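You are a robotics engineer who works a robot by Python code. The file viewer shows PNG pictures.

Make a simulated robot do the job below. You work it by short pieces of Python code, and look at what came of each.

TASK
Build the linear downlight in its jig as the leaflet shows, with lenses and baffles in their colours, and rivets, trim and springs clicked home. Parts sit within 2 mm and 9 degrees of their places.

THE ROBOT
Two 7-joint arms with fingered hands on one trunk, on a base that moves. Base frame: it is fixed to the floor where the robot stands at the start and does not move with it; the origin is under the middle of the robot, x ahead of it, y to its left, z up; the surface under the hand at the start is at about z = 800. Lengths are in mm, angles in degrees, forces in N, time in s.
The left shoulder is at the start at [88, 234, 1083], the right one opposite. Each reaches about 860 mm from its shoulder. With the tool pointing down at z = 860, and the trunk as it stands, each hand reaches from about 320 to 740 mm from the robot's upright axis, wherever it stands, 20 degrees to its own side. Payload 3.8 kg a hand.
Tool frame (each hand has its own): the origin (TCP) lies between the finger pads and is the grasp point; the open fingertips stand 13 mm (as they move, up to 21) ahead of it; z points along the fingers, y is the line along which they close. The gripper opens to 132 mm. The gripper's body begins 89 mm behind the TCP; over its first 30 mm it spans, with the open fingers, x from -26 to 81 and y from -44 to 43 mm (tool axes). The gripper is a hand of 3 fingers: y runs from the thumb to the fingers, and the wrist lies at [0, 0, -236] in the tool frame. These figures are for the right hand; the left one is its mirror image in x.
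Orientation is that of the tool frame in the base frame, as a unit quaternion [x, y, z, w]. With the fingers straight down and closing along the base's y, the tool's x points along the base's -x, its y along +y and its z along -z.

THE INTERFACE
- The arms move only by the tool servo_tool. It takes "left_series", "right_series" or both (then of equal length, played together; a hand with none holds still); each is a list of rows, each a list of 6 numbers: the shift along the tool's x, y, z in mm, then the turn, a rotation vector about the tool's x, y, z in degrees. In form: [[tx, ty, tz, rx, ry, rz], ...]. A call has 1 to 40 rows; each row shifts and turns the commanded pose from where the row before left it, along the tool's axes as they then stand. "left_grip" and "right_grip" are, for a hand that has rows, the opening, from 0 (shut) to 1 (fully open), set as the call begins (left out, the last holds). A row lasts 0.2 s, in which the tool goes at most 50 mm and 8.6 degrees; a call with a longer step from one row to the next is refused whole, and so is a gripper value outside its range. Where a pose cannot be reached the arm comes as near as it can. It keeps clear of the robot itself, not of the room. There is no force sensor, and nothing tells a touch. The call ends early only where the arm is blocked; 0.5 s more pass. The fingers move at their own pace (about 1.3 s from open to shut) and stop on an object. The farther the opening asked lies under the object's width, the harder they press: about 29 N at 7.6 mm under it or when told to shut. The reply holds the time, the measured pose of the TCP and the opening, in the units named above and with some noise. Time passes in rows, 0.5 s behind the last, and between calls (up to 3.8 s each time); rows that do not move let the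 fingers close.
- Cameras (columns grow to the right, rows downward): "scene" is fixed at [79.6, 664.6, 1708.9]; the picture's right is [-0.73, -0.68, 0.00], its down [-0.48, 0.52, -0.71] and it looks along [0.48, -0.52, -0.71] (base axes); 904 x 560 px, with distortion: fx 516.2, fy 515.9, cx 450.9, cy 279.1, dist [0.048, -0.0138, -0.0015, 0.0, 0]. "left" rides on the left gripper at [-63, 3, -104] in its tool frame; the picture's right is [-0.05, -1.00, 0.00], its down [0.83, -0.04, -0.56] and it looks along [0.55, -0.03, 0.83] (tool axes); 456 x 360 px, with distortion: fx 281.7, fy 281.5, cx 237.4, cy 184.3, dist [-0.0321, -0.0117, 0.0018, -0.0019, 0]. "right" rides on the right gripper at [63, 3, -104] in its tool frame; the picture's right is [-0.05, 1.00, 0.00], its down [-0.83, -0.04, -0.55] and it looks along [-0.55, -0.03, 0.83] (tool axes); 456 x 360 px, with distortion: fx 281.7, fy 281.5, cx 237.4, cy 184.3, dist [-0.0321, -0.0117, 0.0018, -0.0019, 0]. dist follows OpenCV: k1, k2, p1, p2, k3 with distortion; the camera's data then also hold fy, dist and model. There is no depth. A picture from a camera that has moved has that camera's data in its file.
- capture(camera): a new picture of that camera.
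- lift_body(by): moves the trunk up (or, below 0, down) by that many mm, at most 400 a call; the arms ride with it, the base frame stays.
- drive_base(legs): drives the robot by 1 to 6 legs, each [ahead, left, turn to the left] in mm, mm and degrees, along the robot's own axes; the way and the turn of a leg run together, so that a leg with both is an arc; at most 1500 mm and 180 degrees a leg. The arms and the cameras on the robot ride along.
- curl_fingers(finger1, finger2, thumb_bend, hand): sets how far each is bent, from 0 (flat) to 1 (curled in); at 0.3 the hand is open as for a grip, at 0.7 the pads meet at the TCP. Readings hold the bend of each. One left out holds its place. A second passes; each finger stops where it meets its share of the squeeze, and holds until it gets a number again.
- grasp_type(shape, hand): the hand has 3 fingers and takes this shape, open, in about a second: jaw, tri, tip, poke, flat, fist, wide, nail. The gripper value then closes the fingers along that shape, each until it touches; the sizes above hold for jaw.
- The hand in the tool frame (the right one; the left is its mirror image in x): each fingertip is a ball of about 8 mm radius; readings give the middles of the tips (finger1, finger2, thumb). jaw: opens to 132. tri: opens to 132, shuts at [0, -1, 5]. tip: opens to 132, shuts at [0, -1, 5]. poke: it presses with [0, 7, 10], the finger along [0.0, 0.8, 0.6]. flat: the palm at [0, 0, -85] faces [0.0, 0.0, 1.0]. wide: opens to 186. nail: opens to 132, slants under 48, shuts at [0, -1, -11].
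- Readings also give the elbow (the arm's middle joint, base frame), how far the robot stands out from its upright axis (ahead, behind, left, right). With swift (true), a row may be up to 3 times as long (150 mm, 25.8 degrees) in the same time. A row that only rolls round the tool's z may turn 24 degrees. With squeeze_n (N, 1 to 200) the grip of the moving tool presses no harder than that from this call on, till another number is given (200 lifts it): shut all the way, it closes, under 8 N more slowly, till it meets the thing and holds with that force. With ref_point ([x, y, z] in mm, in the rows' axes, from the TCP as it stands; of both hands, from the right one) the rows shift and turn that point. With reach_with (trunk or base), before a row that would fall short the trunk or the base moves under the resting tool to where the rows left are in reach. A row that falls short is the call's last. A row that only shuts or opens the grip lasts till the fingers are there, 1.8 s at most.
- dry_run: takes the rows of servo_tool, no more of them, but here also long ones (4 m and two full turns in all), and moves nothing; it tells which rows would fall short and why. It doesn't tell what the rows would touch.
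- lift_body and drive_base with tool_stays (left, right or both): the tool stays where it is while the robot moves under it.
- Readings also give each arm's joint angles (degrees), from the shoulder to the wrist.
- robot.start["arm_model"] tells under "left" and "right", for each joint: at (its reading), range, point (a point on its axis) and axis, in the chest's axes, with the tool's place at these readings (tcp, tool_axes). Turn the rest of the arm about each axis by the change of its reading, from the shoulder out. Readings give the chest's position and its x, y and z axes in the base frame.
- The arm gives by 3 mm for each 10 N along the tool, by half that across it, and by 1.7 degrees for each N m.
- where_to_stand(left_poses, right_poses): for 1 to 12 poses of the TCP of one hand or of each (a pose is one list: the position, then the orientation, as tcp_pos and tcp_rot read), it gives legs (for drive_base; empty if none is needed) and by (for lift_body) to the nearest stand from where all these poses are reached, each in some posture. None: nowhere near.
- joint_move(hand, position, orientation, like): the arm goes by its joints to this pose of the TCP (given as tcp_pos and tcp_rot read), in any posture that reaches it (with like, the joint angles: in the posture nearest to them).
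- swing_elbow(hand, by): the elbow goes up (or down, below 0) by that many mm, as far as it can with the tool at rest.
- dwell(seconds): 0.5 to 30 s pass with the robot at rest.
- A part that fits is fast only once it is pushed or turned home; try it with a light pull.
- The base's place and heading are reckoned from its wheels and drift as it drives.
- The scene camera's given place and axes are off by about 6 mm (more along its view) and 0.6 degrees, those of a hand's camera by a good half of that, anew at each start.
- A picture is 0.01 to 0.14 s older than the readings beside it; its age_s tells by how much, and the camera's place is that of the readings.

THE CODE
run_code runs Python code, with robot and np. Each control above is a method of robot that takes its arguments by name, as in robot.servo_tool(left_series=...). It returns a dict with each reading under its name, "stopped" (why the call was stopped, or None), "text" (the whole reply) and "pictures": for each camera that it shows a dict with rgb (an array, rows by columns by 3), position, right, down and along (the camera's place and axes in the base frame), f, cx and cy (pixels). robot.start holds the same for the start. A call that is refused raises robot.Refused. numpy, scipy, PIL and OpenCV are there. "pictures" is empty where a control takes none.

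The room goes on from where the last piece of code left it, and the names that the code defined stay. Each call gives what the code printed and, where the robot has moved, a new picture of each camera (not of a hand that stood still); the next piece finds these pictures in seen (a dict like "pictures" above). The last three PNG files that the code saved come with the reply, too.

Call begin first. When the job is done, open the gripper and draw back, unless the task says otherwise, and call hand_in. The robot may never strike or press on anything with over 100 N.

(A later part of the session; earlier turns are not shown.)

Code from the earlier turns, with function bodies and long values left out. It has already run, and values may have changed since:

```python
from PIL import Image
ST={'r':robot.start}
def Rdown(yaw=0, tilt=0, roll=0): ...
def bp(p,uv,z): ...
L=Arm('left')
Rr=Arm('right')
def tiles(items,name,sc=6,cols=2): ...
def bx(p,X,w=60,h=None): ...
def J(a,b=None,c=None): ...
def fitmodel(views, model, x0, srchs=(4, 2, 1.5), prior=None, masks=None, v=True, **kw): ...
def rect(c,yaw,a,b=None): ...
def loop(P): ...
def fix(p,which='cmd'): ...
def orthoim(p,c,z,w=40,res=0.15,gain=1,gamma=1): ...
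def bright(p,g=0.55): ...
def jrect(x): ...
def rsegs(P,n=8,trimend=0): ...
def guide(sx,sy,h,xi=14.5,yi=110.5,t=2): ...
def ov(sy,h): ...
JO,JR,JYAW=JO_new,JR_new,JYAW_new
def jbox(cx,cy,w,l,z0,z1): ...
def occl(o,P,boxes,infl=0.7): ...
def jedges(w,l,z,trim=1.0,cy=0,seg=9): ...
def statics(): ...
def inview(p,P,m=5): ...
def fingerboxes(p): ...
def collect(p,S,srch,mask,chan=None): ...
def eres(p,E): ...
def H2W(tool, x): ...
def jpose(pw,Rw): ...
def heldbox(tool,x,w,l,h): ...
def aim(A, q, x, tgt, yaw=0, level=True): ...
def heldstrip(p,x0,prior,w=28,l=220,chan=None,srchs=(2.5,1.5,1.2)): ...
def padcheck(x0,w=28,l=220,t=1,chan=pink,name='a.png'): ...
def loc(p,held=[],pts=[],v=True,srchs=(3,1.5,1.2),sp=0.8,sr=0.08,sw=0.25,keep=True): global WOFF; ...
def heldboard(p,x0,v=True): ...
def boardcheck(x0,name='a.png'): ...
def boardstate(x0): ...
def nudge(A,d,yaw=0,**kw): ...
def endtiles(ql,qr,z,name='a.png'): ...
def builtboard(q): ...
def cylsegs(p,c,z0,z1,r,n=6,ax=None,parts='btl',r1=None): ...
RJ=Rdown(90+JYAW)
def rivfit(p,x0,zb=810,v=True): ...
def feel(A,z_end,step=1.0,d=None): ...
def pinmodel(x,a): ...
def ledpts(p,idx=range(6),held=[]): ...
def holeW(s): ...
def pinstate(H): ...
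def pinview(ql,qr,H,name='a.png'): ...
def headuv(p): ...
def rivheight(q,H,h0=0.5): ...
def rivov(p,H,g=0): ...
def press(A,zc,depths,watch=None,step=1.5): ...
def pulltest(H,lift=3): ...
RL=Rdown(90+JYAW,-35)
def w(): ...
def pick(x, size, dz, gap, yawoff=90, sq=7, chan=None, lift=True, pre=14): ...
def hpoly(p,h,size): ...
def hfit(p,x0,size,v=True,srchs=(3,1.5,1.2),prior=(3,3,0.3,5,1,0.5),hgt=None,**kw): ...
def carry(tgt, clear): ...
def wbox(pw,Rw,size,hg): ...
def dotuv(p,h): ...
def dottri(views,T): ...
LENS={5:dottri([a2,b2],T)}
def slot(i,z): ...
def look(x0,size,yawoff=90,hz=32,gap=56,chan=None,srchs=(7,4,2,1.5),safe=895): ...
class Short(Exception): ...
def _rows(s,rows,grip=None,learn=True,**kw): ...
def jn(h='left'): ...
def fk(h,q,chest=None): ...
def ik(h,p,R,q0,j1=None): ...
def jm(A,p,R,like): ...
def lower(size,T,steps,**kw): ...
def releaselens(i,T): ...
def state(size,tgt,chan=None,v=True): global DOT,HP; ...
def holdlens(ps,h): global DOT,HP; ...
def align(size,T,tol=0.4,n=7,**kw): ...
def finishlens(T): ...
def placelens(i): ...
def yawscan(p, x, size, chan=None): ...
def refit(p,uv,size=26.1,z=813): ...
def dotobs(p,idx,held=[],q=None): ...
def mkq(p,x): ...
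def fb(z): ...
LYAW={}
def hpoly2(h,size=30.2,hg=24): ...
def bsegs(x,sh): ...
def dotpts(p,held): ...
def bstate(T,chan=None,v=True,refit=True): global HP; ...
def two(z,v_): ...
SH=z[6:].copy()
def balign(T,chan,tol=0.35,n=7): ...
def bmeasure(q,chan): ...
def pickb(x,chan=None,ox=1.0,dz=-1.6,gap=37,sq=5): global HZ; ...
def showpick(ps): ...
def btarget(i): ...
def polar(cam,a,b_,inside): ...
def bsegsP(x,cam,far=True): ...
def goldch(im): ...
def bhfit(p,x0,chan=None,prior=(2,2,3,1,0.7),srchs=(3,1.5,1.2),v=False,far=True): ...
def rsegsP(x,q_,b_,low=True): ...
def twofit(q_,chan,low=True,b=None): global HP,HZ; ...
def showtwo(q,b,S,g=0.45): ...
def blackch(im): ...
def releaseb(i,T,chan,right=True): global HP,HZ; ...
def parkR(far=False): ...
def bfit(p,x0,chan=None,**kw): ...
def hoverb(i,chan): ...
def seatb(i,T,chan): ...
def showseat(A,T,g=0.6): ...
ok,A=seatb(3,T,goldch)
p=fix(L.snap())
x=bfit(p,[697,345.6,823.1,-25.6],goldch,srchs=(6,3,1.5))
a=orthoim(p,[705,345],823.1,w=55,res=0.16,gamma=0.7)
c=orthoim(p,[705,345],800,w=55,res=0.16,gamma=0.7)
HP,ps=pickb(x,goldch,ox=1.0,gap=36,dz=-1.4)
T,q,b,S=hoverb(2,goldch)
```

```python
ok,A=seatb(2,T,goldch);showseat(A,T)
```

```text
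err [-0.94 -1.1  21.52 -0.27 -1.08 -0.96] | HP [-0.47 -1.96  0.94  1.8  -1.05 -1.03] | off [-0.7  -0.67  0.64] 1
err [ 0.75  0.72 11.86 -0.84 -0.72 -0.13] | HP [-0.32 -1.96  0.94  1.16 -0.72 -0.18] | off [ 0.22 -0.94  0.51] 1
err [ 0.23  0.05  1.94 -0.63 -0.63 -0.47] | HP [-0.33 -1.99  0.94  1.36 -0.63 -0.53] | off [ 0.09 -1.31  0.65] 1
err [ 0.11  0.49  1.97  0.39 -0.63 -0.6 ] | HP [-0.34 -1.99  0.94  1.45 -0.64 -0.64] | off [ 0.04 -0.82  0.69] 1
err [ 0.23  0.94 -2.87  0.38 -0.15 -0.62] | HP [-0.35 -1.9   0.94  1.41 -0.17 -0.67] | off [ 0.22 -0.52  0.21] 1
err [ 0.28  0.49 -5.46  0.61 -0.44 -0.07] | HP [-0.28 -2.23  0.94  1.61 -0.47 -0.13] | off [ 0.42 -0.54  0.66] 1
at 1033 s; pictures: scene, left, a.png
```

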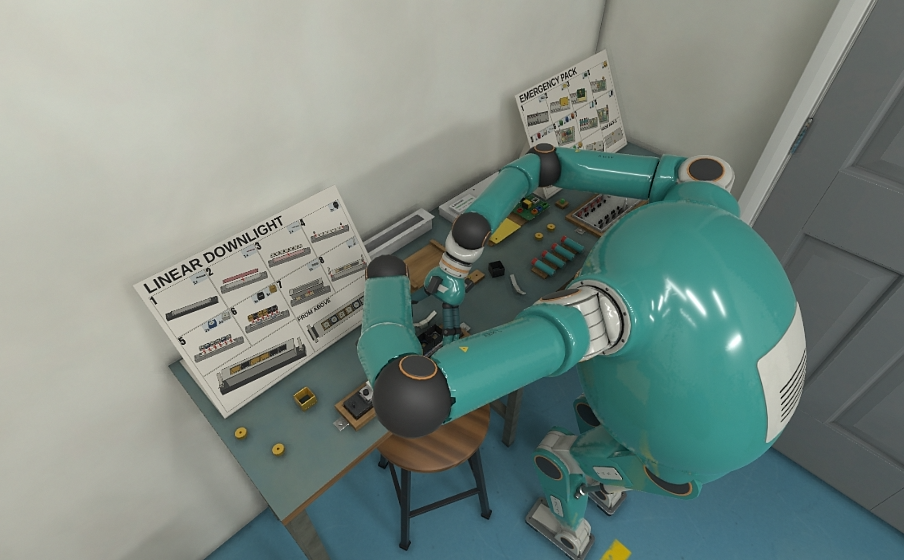

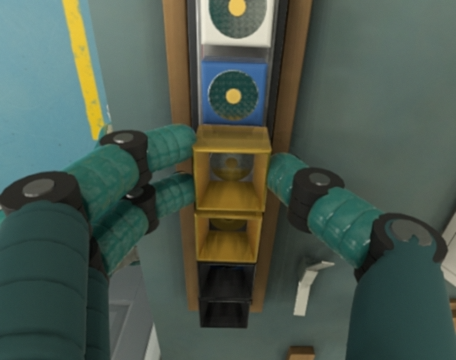

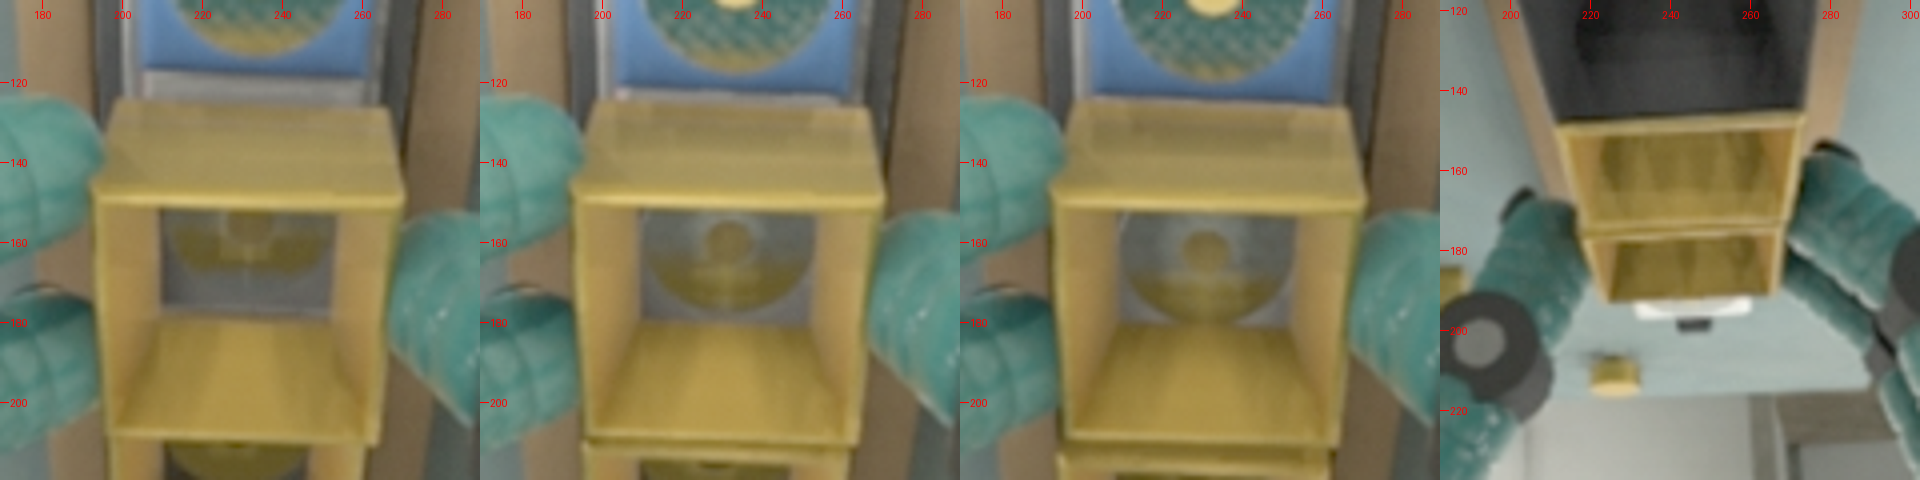

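```python
nudge(L,[-0.1,-0.6,0.4]);q,d=bstate(T,goldch)
releaseb(2,T,goldch)
parkR(True)
L.go([L.p[0],L.p[1],905],RJ,grip=37/132,q=True);L.go([620,-89,905],RJ,q=True);jn()
print(L.dry([620,-89,880],Rdown(150.6)));print(L.dry([620,-89,821],Rdown(150.6)));print(L.dry([620,-89,821],Rdown(-29.4)))
```

```text
err [ 0.22 -0.44 -5.21  0.32  0.13 -0.11] | HP [-0.27 -1.99  0.94  1.32  0.1  -0.16] | off [ 0.39 -1.33  0.51] 1
gap 36.5 [[-11.4, 26.3, 5.2], [11.7, 26.4, 5.7], [0.0, -26.2, 4.5]]
err [ 0.27 -0.57 -5.34  0.65  0.12  0.19] | HP [-0.22 -2.13  0.94  1.64  0.07  0.15] | off [ 0.52 -1.33  0.38] 1
fit [-0.22 -2.13  1.64  0.07  0.16] n 192 med|r| 0.09
fit [ 0.26 -0.  ] n 22 med|r| 0.09
fit [-0.21 -1.98  1.58  0.11  0.17] n 193 med|r| 0.09
HP [-0.21 -1.98  1.2   1.58  0.11  0.17] top [ 0.54 15.31 33.91  1.37  0.16  0.21]
off nominal [ 0.54 -0.66]
r cmd [ 600.12 -400.05 1000.04] meas-cmd [ 1.08 -1.55  0.56] rot [-0.12 -0.04  0.18] gap 131.3 t 1043.7
[110.5, 39.4, -62.1, 110.9, -86.3, 100.6, 92.8] [620.7, 203.1, 1085.2]
every row is in reach
every row is in reach
every row is in reach
at 1047 s; pictures: scene, right, left
```

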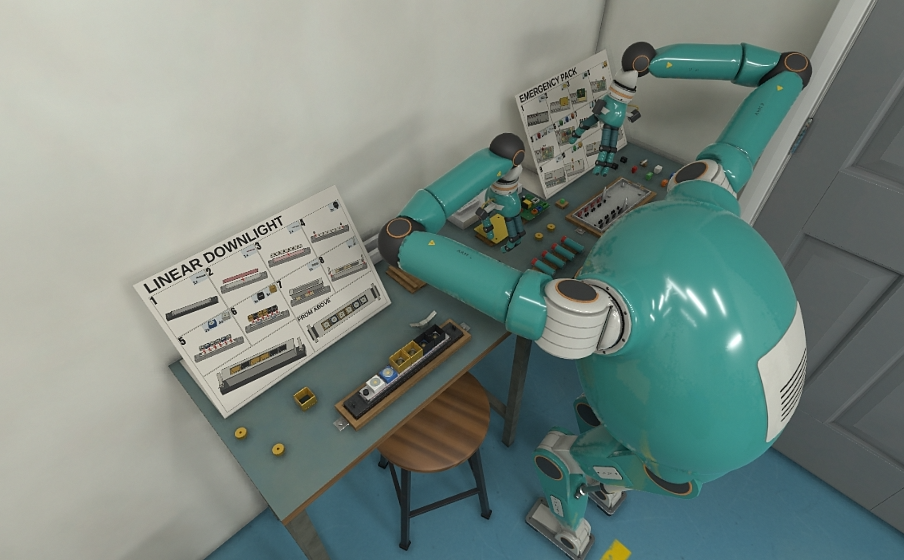

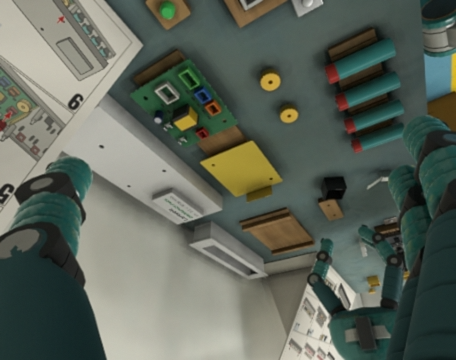

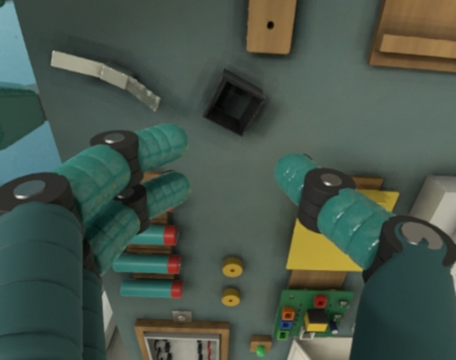

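```python
p=fix(L.snap());print(bp(p,np.array([[248,52],[292,54]]),809))
L.go([620,-89,875],Rdown(150.6),q=True);p=fix(L.snap())
x=bfit(p,[620.2,-88.8,823.1,60.6],blackch,srchs=(4,2,1.5))
HP,ps=pickb(x,blackch,ox=1.0,gap=36,dz=-1.4);showpick(ps)
```

```text
[[629.45 -55.31 809.  ]
 [657.88 -56.14 809.  ]]
fit [619.75 -88.09  61.78] n 108 med|r| 0.27
gap 37.0 [[-11.4, 26.3, 5.2], [11.7, 26.4, 5.7], [0.0, -26.2, 4.5]]
fit [619.81 -88.27  61.25] n 139 med|r| 0.3
fit [619.13 -87.36  60.96] n 118 med|r| 0.35
part in tool [-0.03 -0.77 -1.4 ] yaw -0.2933084164700759
fit [619.02 -87.82  61.36] n 123 med|r| 0.36
part in tool [ 0.82 -0.32 -1.4 ]
gap 27.9 [[-12.4, 22.3, 5.0], [12.0, 22.0, 5.1], [-0.3, -23.2, 3.8]]
fit [-0.09 -1.73  0.31  1.7  -0.5 ] n 144 med|r| 0.22
fit [-0.17 -2.02  0.23  2.58 -0.73] n 154 med|r| 0.28
gap 27.9
at 1060 s; pictures: scene, left, a.png
```

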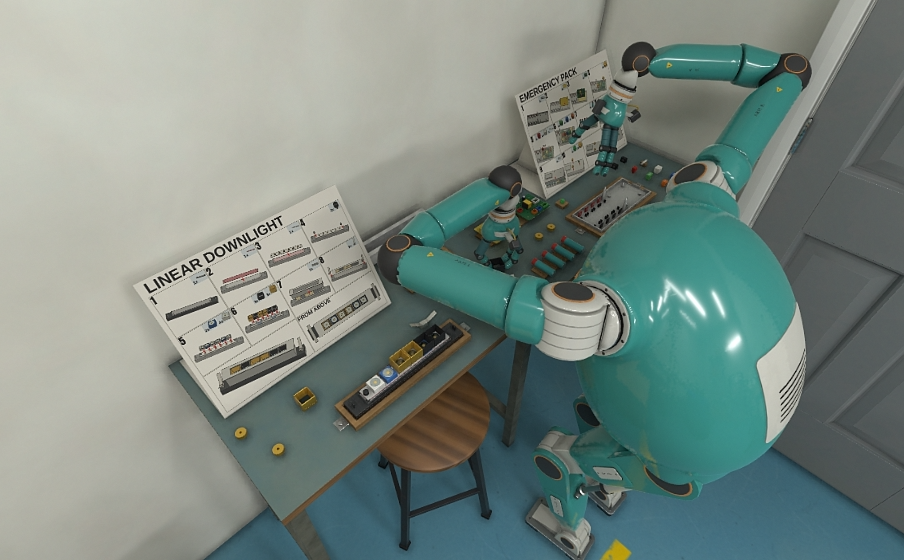

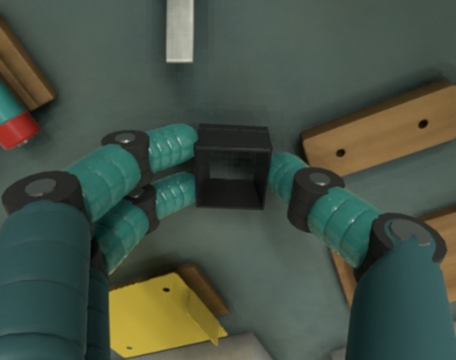

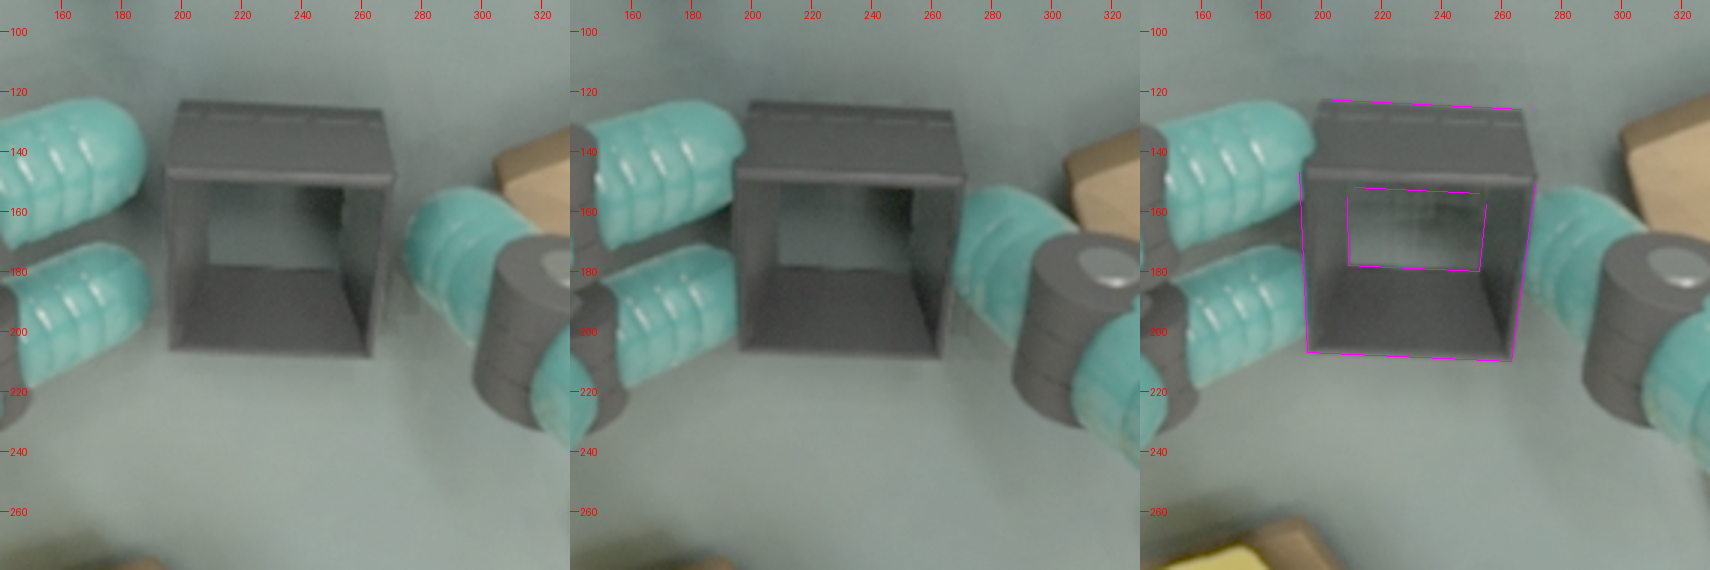

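```python
L.go([L.p[0],L.p[1],905],q=True,step=20);L.go([610,0,905],RJ,q=True,astep=6)
HP[4]=0.8;HP[1]=-1.6
T,q,b,S=hoverb(1,blackch);showtwo(q,b,S,0.45)
```

```text
[77.6, 120.7, -55.6, 128.6, -72.3, 73.9, 29.5] [312.0, 448.6, 1200.3]
err [ 1.64 -0.49 21.09 -0.42  0.82 -0.39] | HP [-0.04 -1.24  1.1   0.1   0.74 -0.38] | off [ 1.21 -1.21  0.05] 1
fit [-0.04 -1.24  0.1   0.75 -0.37] n 169 med|r| 0.1
fit [-0.2  -0.14] n 81 med|r| 0.21
fit [-0.03 -1.37  0.07  0.57 -0.39] n 178 med|r| 0.09
HP [-0.03 -1.37  0.9   0.07  0.57 -0.39] top [ 1.49 46.41 59.88 -0.08  0.65 -0.4 ]
at 1074 s; pictures: scene, right, left, a.png
```

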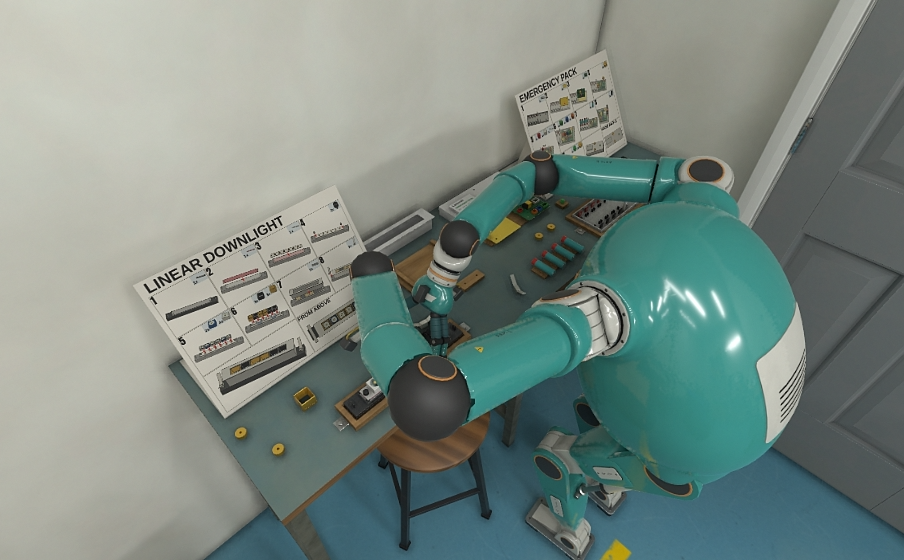

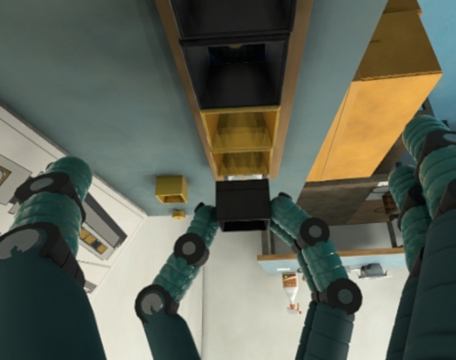

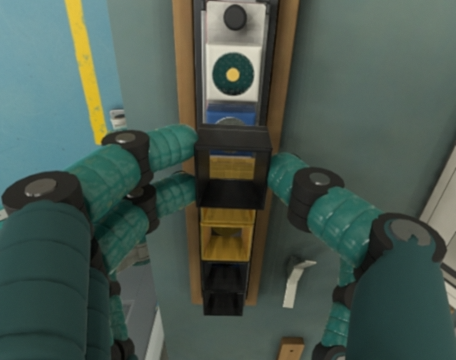

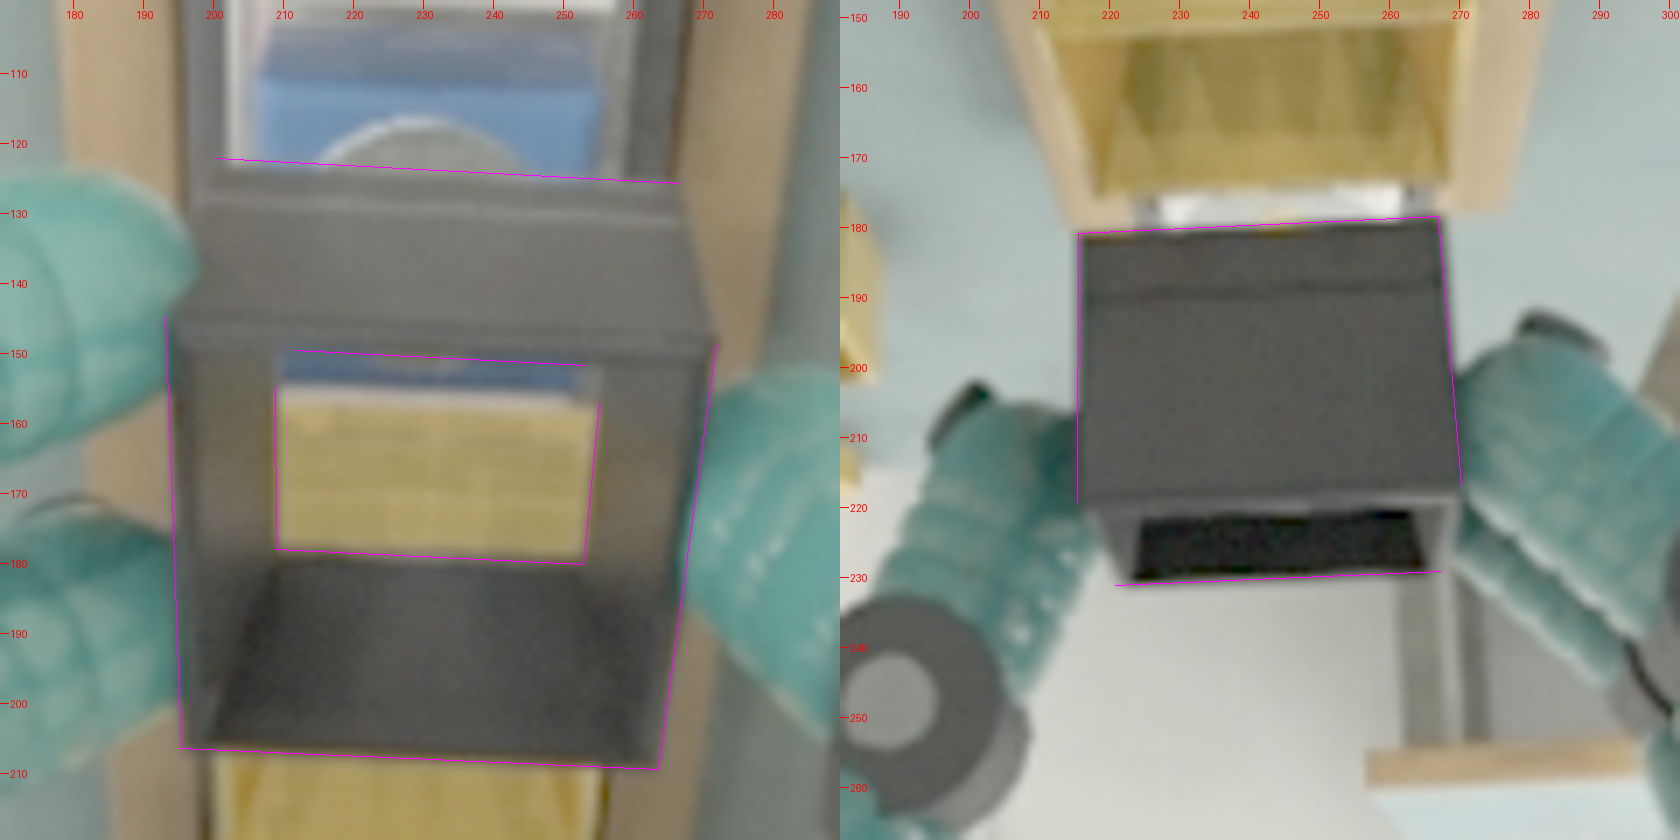

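```python
ok,A=seatb(1,T,blackch);showseat(A,T,0.5)
```

```text
err [ 1.67 -0.68 20.88 -0.51  0.73 -0.34] | HP [-0.03 -1.37  0.9   0.01  0.66 -0.34] | off [ 1.24 -1.23  0.04] 1
err [-0.16  0.68 11.7   0.09  0.12 -0.43] | HP [-0.05 -1.5   0.9   0.01  0.03 -0.44] | off [ 1.06 -0.97 -0.25] 1
err [-0.74  0.16  2.11  0.07  0.22 -0.07] | HP [-0.01 -1.44  0.9  -0.04  0.14 -0.08] | off [ 0.46 -1.28  0.06] 1
err [-0.71  0.27  2.22  0.02  0.25  0.02] | HP [-0.   -1.45  0.9  -0.11  0.17  0.01] | off [ 0.08 -1.07  0.16] 1
err [0.65 0.21 2.07 0.32 0.24 0.09] | HP [-0.04 -1.44  0.9   0.22  0.16  0.09] | off [ 1.09 -1.01  0.02] 1
err [ 0.01 -0.45  2.09  0.04  0.24 -0.03] | HP [-0.01 -1.44  0.9  -0.07  0.15 -0.03] | off [ 0.73 -1.54  0.04] 1
err [ 0.28 -0.17 -2.37  0.43  0.69 -0.5 ] | HP [-0.1  -1.46  0.9   0.32  0.61 -0.51] | off [ 0.9  -1.56  0.06] 1
err [ 0.13 -0.26 -5.63  0.36 -0.23 -0.79] | HP [-0.03 -1.73  0.9   0.24 -0.33 -0.8 ] | off [ 0.59 -0.99  0.33] 1
at 1084 s; pictures: scene, left, a.png
```

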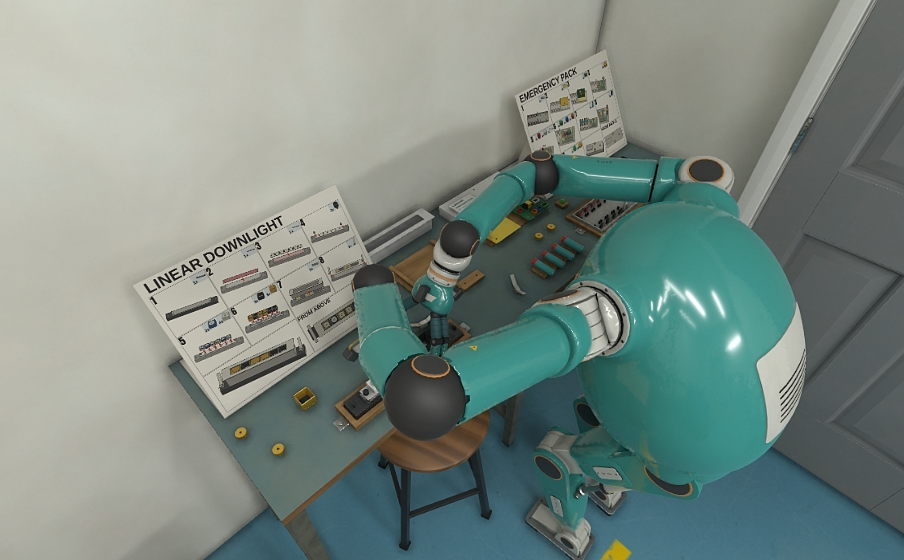

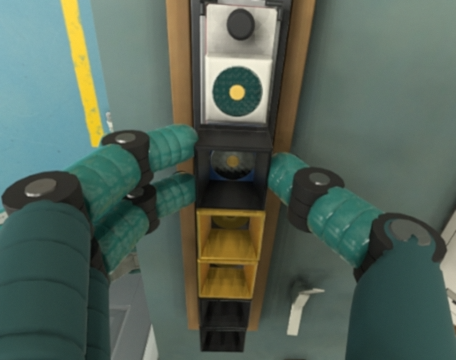

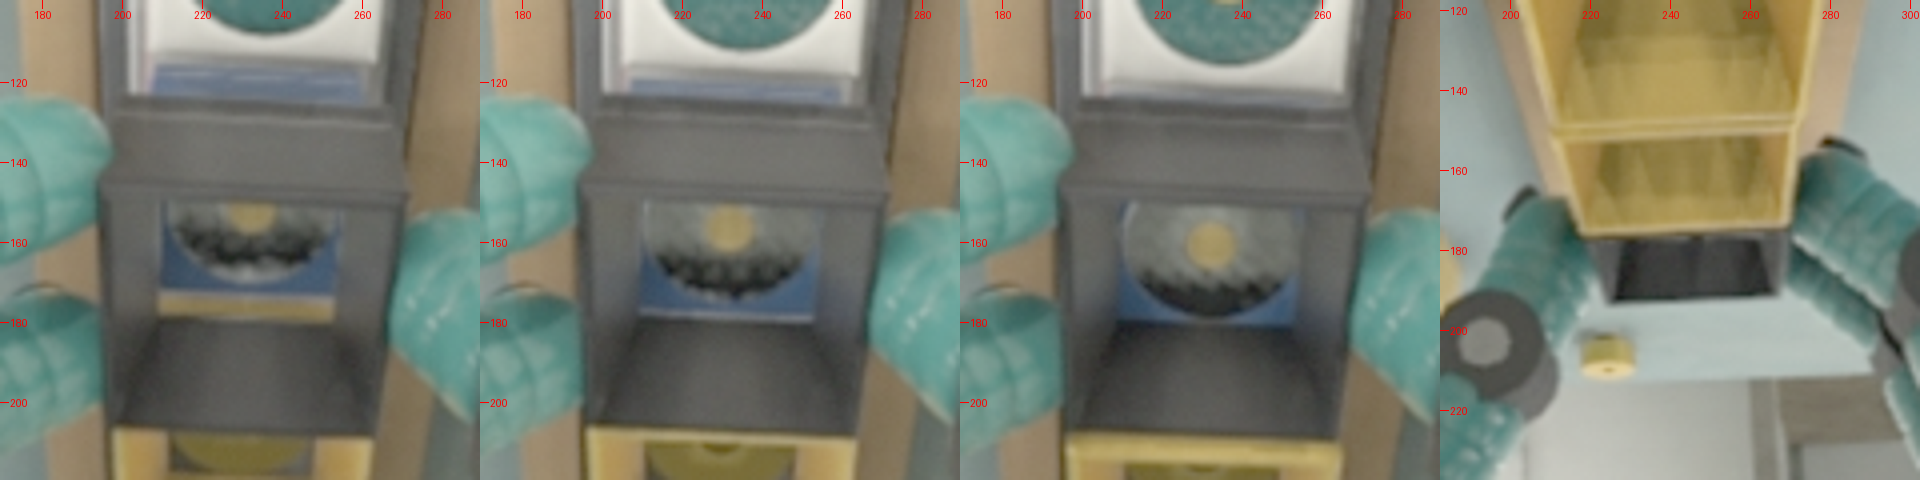

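```python
releaseb(1,T,blackch)
Rr.go(Rr.p+[0,-15,40],RL,q=True);Rr.go([575,100,960],RL,q=True)
L.go([L.p[0],L.p[1],905],RJ,grip=37/132,q=True);L.go([665,452,905],RJ,q=True);L.go([665,452,868],RJ,q=True);p=fix(L.snap());jn()
Image.fromarray(orthoim(p,[665,452],823.1,w=45,res=0.14,gamma=0.7)).save('a.png')
```

```text
gap 36.0 [[-12.3, 25.5, 6.4], [11.5, 26.2, 4.7], [-0.2, -27.0, 4.1]]
err [-0.01 -0.77 -6.38  0.98 -0.32 -1.33] | HP [-0.4  -2.25  0.9   0.87 -0.42 -1.34] | off [ 0.59 -0.93 -0.42] 1
fit [-0.4  -2.25  0.88 -0.43 -1.37] n 173 med|r| 0.22
fit [ 1.19 -0.  ] n 24 med|r| 0.18
fit [-0.18 -1.58 -0.01 -0.29 -0.76] n 197 med|r| 0.17
HP [-0.18 -1.58  2.09 -0.01 -0.29 -0.76] top [-0.34 47.39 33.79  0.47 -0.19 -0.76]
off nominal [-0.34 -0.5 ]
[71.7, 107.6, -54.8, 91.8, -74.5, 79.0, 3.6] [369.4, 456.1, 1151.8]
at 1093 s; pictures: scene, right, left, a.png
```

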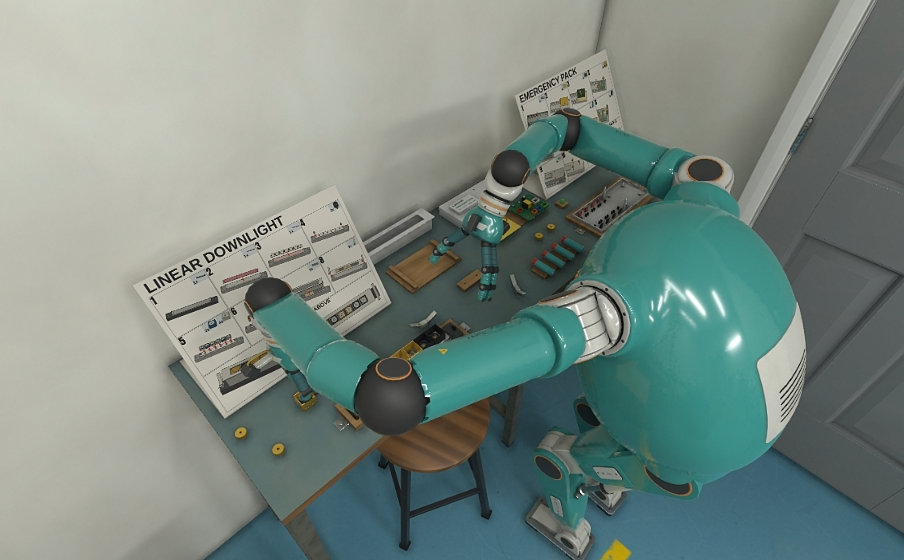

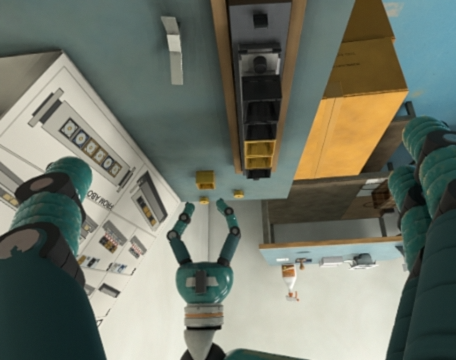

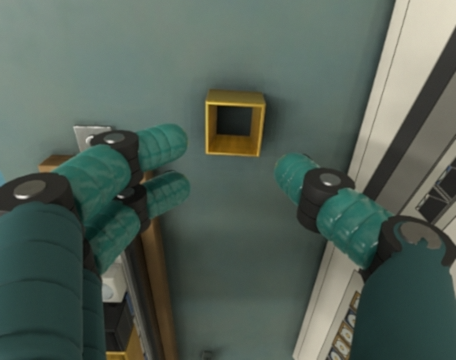

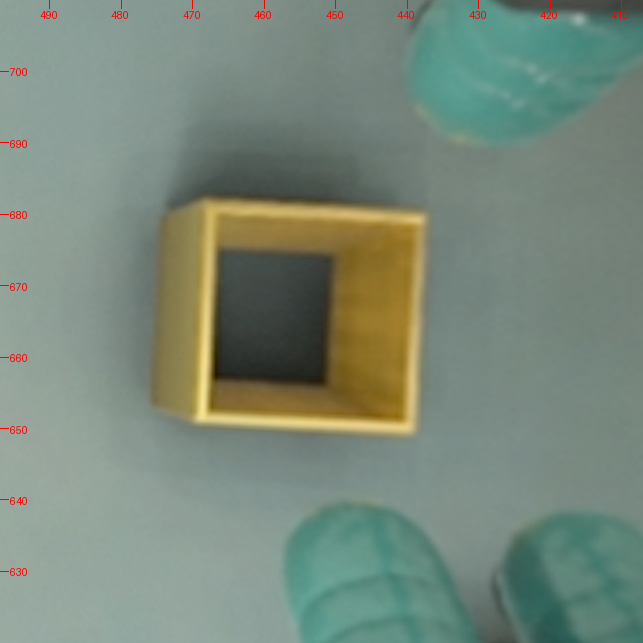

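```python
x=bfit(p,[665.7,453.3,823.1,-3],goldch,srchs=(3,1.5))
HP,ps=pickb(x,goldch,ox=1.0,gap=37,dz=-1.4)
assert 25<ST['r']['left_finger_gap']<31 and abs(HP[3])<4
def hoverb2(i,chan):
    T=btarget(i);carry(T[:3]+[0,0,SH[1]],21);jn()
    Rr.go(J(0,T[1]-66,85),RL,q=True);Rr.go(J(0,T[1]-62,54),RL,step=15,q=True)
    q,d=bstate(T,chan);j,b,S=twofit(q,chan)
    return T,q,b,S
T,q,b,S=hoverb2(0,goldch);showtwo(q,b,S,0.7)
```

```text
fit [665.42 453.63  -2.91] n 153 med|r| 0.38
gap 36.1 [[-12.3, 25.5, 6.4], [11.5, 26.2, 4.7], [-0.2, -27.0, 4.1]]
fit [665.59 454.    -3.16] n 172 med|r| 0.21
fit [665.65 454.34  -3.38] n 191 med|r| 0.09
part in tool [ 0.66 -0.34 -1.4 ] yaw -0.21219163273318875
gap 28.1 [[-11.9, 21.9, 4.7], [12.0, 22.3, 5.1], [-1.0, -22.9, 3.9]]
fit [-0.05 -1.08  0.78  0.66 -0.57] n 189 med|r| 0.16
fit [-0.03 -1.03  0.68  0.82 -0.21] n 195 med|r| 0.14
gap 28.1
[76.6, 123.0, -58.3, 124.3, -70.9, 72.5, 21.7] [303.2, 443.7, 1205.7]
err [ 1.06 -0.64 21.48 -0.29  0.24 -0.25] | HP [ 0.04 -1.    1.1   0.68  0.21 -0.24] | off [ 0.84 -0.78  0.49] 0
fit [ 0.04 -1.    0.68  0.2  -0.23] n 172 med|r| 0.2
fit [ 0.31 -0.23] n 70 med|r| 0.21
fit [ 0.04 -0.86  0.74  0.07 -0.29] n 175 med|r| 0.23
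HP [ 0.04 -0.86  1.41  0.74  0.07 -0.29] top [ 0.98 78.71 60.78  0.17  0.1  -0.3 ]
at 1107 s; pictures: scene, right, left, a.png
```

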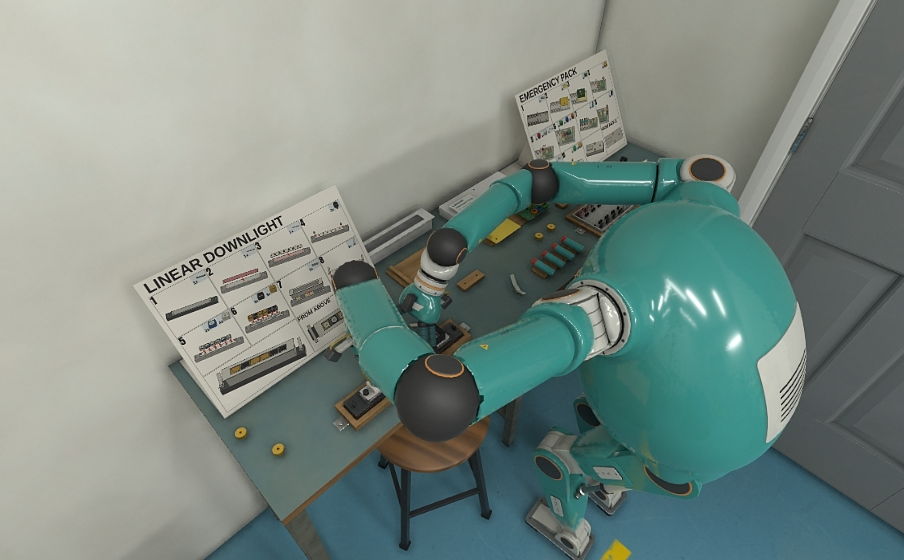

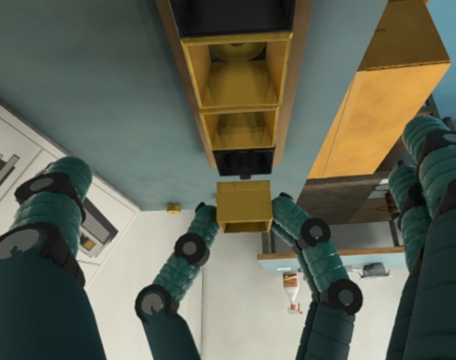

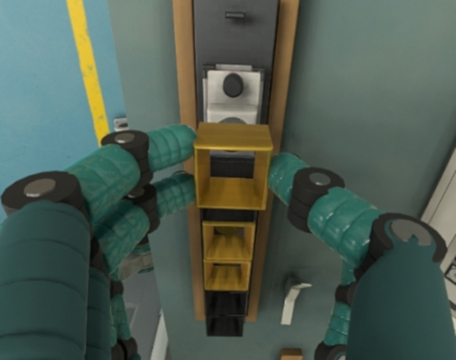

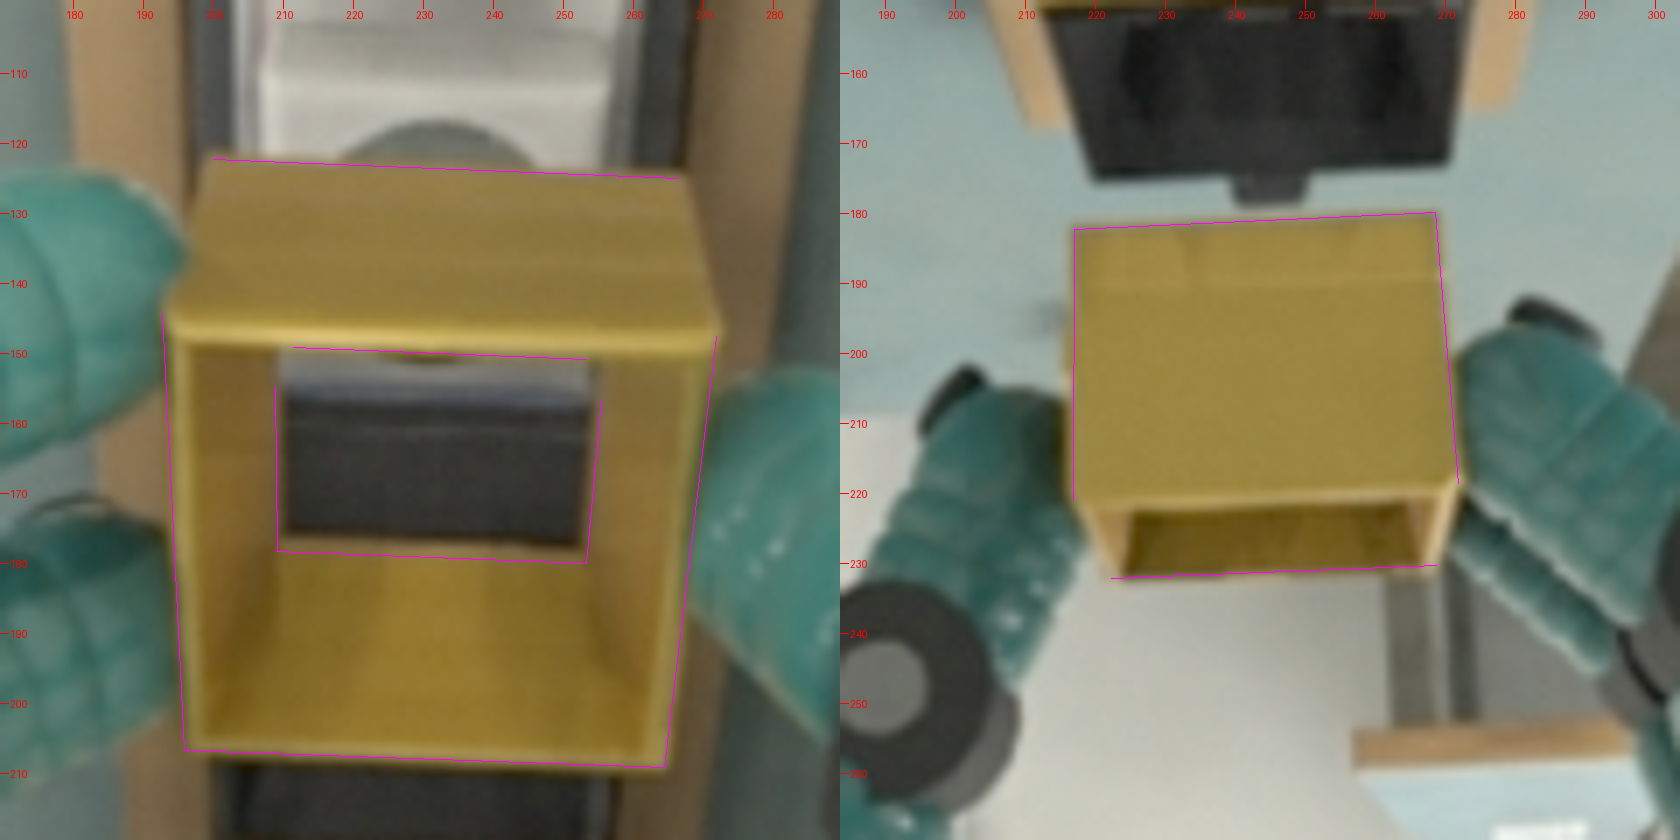

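```python
qq=loc(q,held=[heldbox(q['tool'],HP,32,32,24)],v=True)
Lt=np.r_[LENS[0][:2],15.5];P=rect(J(Lt),JYAW+LYAW[0],26.1)
z=fitmodel([qq],lambda z,_:[(P[0]+JR@[0,z[0],0],P[1]+JR@[0,z[0],0])],[0.],srchs=(2,1.2))
tiles([(bright(qq,0.8),(170,50,300,140),[loop(P),loop(rect(J(0,0,0),JYAW,33.18,225))])],'a.png',8,1)
```

```text
loc l [ 0.84 -0.78  0.51  0.05 -0.    0.08] wood [0.46 0.29 0.23] sd [0.11 0.12 0.17] n 361 med 0.07
fit [-0.01] n 24 med|r| 0.07
at 1107 s; pictures: a.png
```

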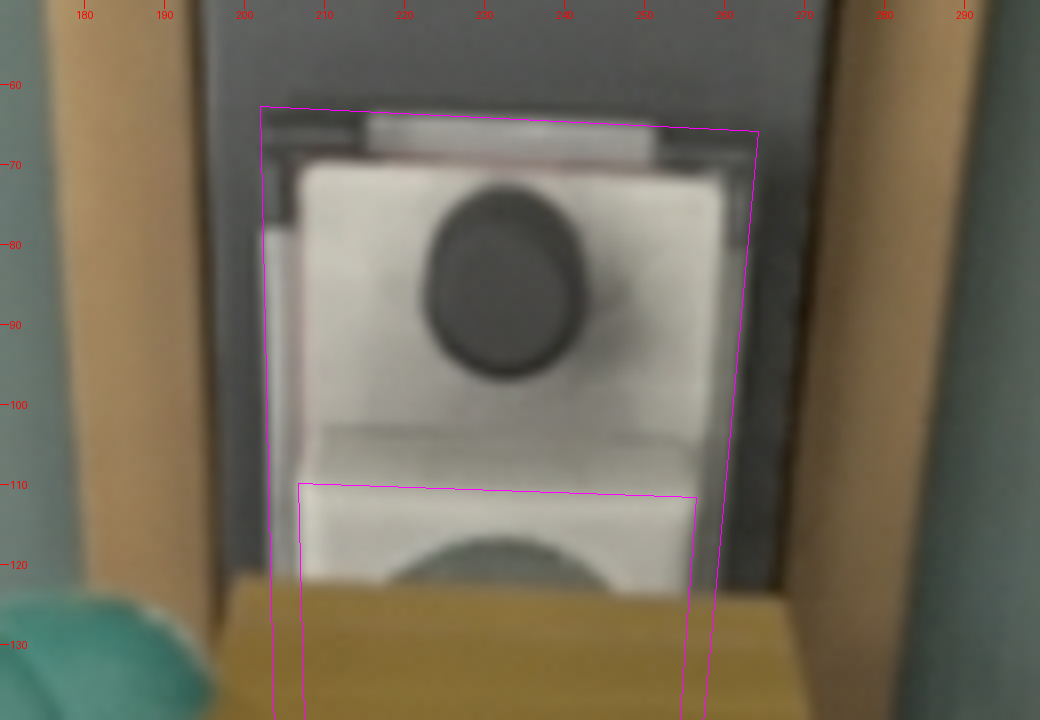

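```python
ok,A=seatb(0,T,goldch);showseat(A,T,0.6)
```

```text
err [ 0.97 -0.57 21.8  -0.3   0.11 -0.04] | HP [ 0.04 -0.86  1.41  0.7   0.08 -0.04] | off [ 0.83 -0.8   0.5 ] 0
err [ 0.24  0.78 12.04 -0.23  0.11 -0.27] | HP [ 0.02 -0.87  1.41  0.74  0.05 -0.26] | off [ 1.   -0.82  0.54] 0
err [-0.12  0.24  2.16 -0.07  0.61 -0.64] | HP [-0.01 -0.81  1.41  0.92  0.55 -0.64] | off [ 0.67 -1.25  0.9 ] 0
err [ 0.08  0.36 -3.27 -0.07  0.41 -0.55] | HP [-0.02 -0.84  1.41  0.94  0.35 -0.54] | off [ 0.9  -0.97  0.03] 0
err [ 0.07  0.19 -5.11 -0.14 -0.03 -0.31] | HP [ 0.03 -0.88  1.41  0.88 -0.1  -0.3 ] | off [ 0.93 -0.93  0.82] 0
at 1115 s; pictures: scene, left, a.png
```

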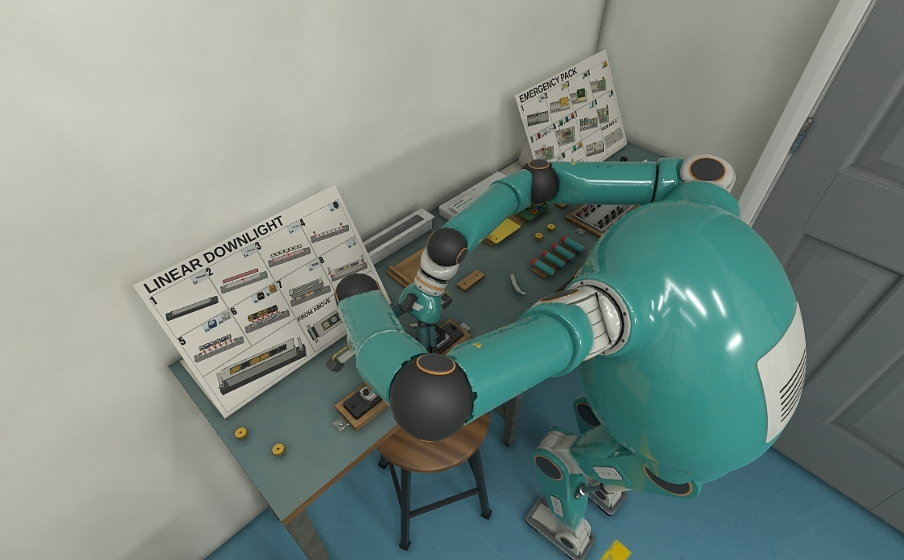

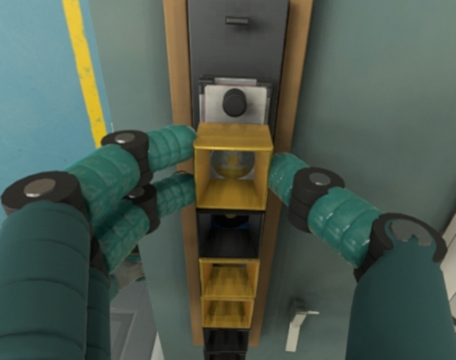

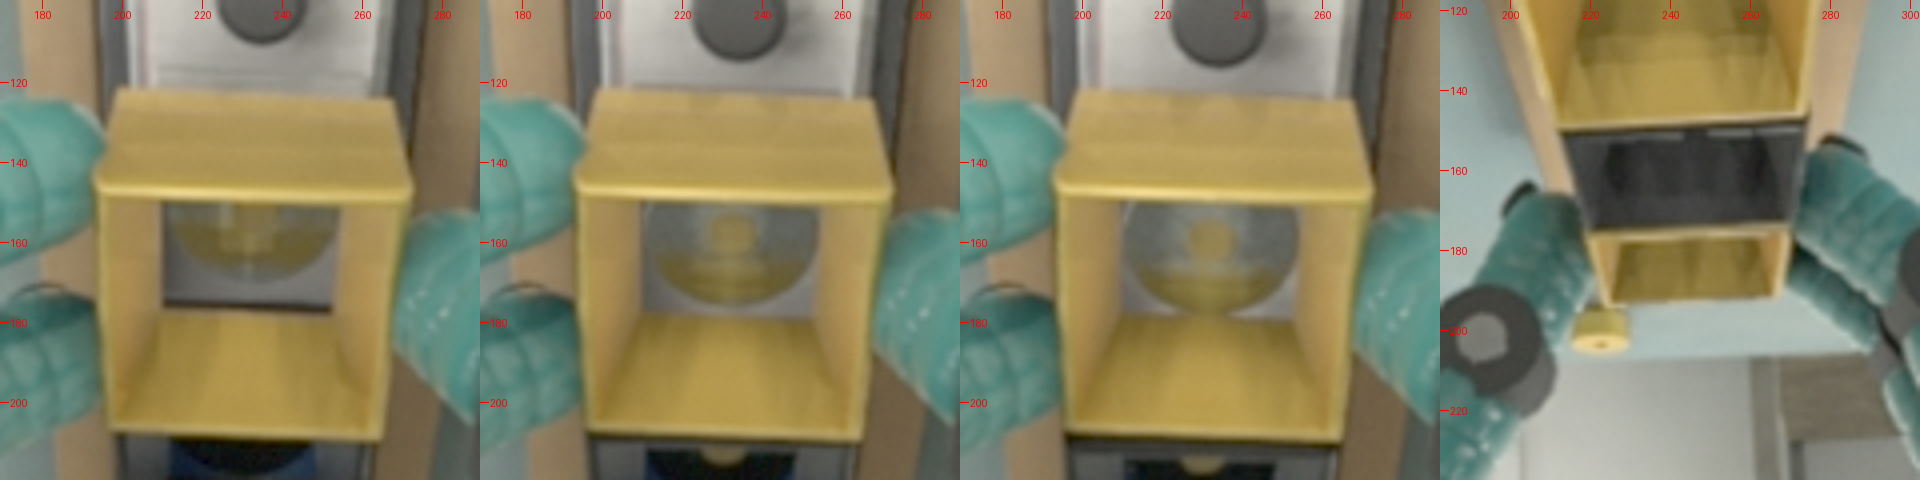

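```python
releaseb(0,T,goldch)
parkR(False)
L.go([L.p[0],L.p[1],930],RJ,grip=1,q=True)
R1=Rdown(180+JYAW,0);R2=Rdown(180+JYAW,30)
print(L.dry(J(0,0,110),R1))
L.go(J(10,0,110),R1,q=True);s1=fix(L.snap())
print(L.dry(J(-20,0,75),R2))
L.go(J(-20,0,75),R2,q=True);s2=fix(L.snap());jn()
tiles([(bright(s1,0.7),(0,0,456,360)),(bright(s2,0.7),(0,0,456,360))],'a.png',2,2)
```

```text
gap 36.0 [[-12.9, 27.1, 5.3], [12.4, 26.0, 5.0], [-0.1, -27.5, 4.4]]
err [-0.1   0.09 -5.16  0.2  -0.16  0.21] | HP [ 0.07 -0.93  1.41  1.22 -0.24  0.21] | off [ 0.94 -0.91  0.77] 0
fit [ 0.07 -0.93  1.21 -0.24  0.24] n 191 med|r| 0.21
fit [ 0.26 -0.  ] n 23 med|r| 0.09
fit [ 0.08 -0.8   0.97 -0.21  0.19] n 194 med|r| 0.21
HP [ 0.08 -0.8   1.67  0.97 -0.21  0.19] top [ 0.02 79.6  34.09  0.34 -0.13  0.19]
off nominal [ 0.02 -0.23]
every row is in reach
left hand would fall short: row 3, 4 (row 3: joint 4 at its end (1 is at the shoulder); short by 11.0 mm and 7.0 degrees; the last pose is in reach with the trunk moved by 100.0 mm; with reach_with the robot looks for a place from which the rows are in reach)
!! ['left hand out of reach, approached as far as the arm can: row 3 (row 3: joint 4 at its end (1 is at the shoulder); short by 11.0 mm and 7.0 degrees)']
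Traceback (most recent call last):
  File "code168", line 8, in <module>
    L.go(J(-20,0,75),R2,q=True);s2=fix(L.snap());jn()
    ~~~~^^^^^^^^^^^^^^^^^^^^^^^
  File "code14", line 34, in go
    r=s.rows(mkrows(s.p,s.R,p1,R1,step,astep,n),grip,learn,**kw)
  File "code115", line 6, in _rows
    if r.get('stopped') or 'short' in r['text']: raise Short(s.h)
                                                 ^^^^^^^^^^^^^^^^
Short: left
at 1128 s; pictures: scene, right, left
```

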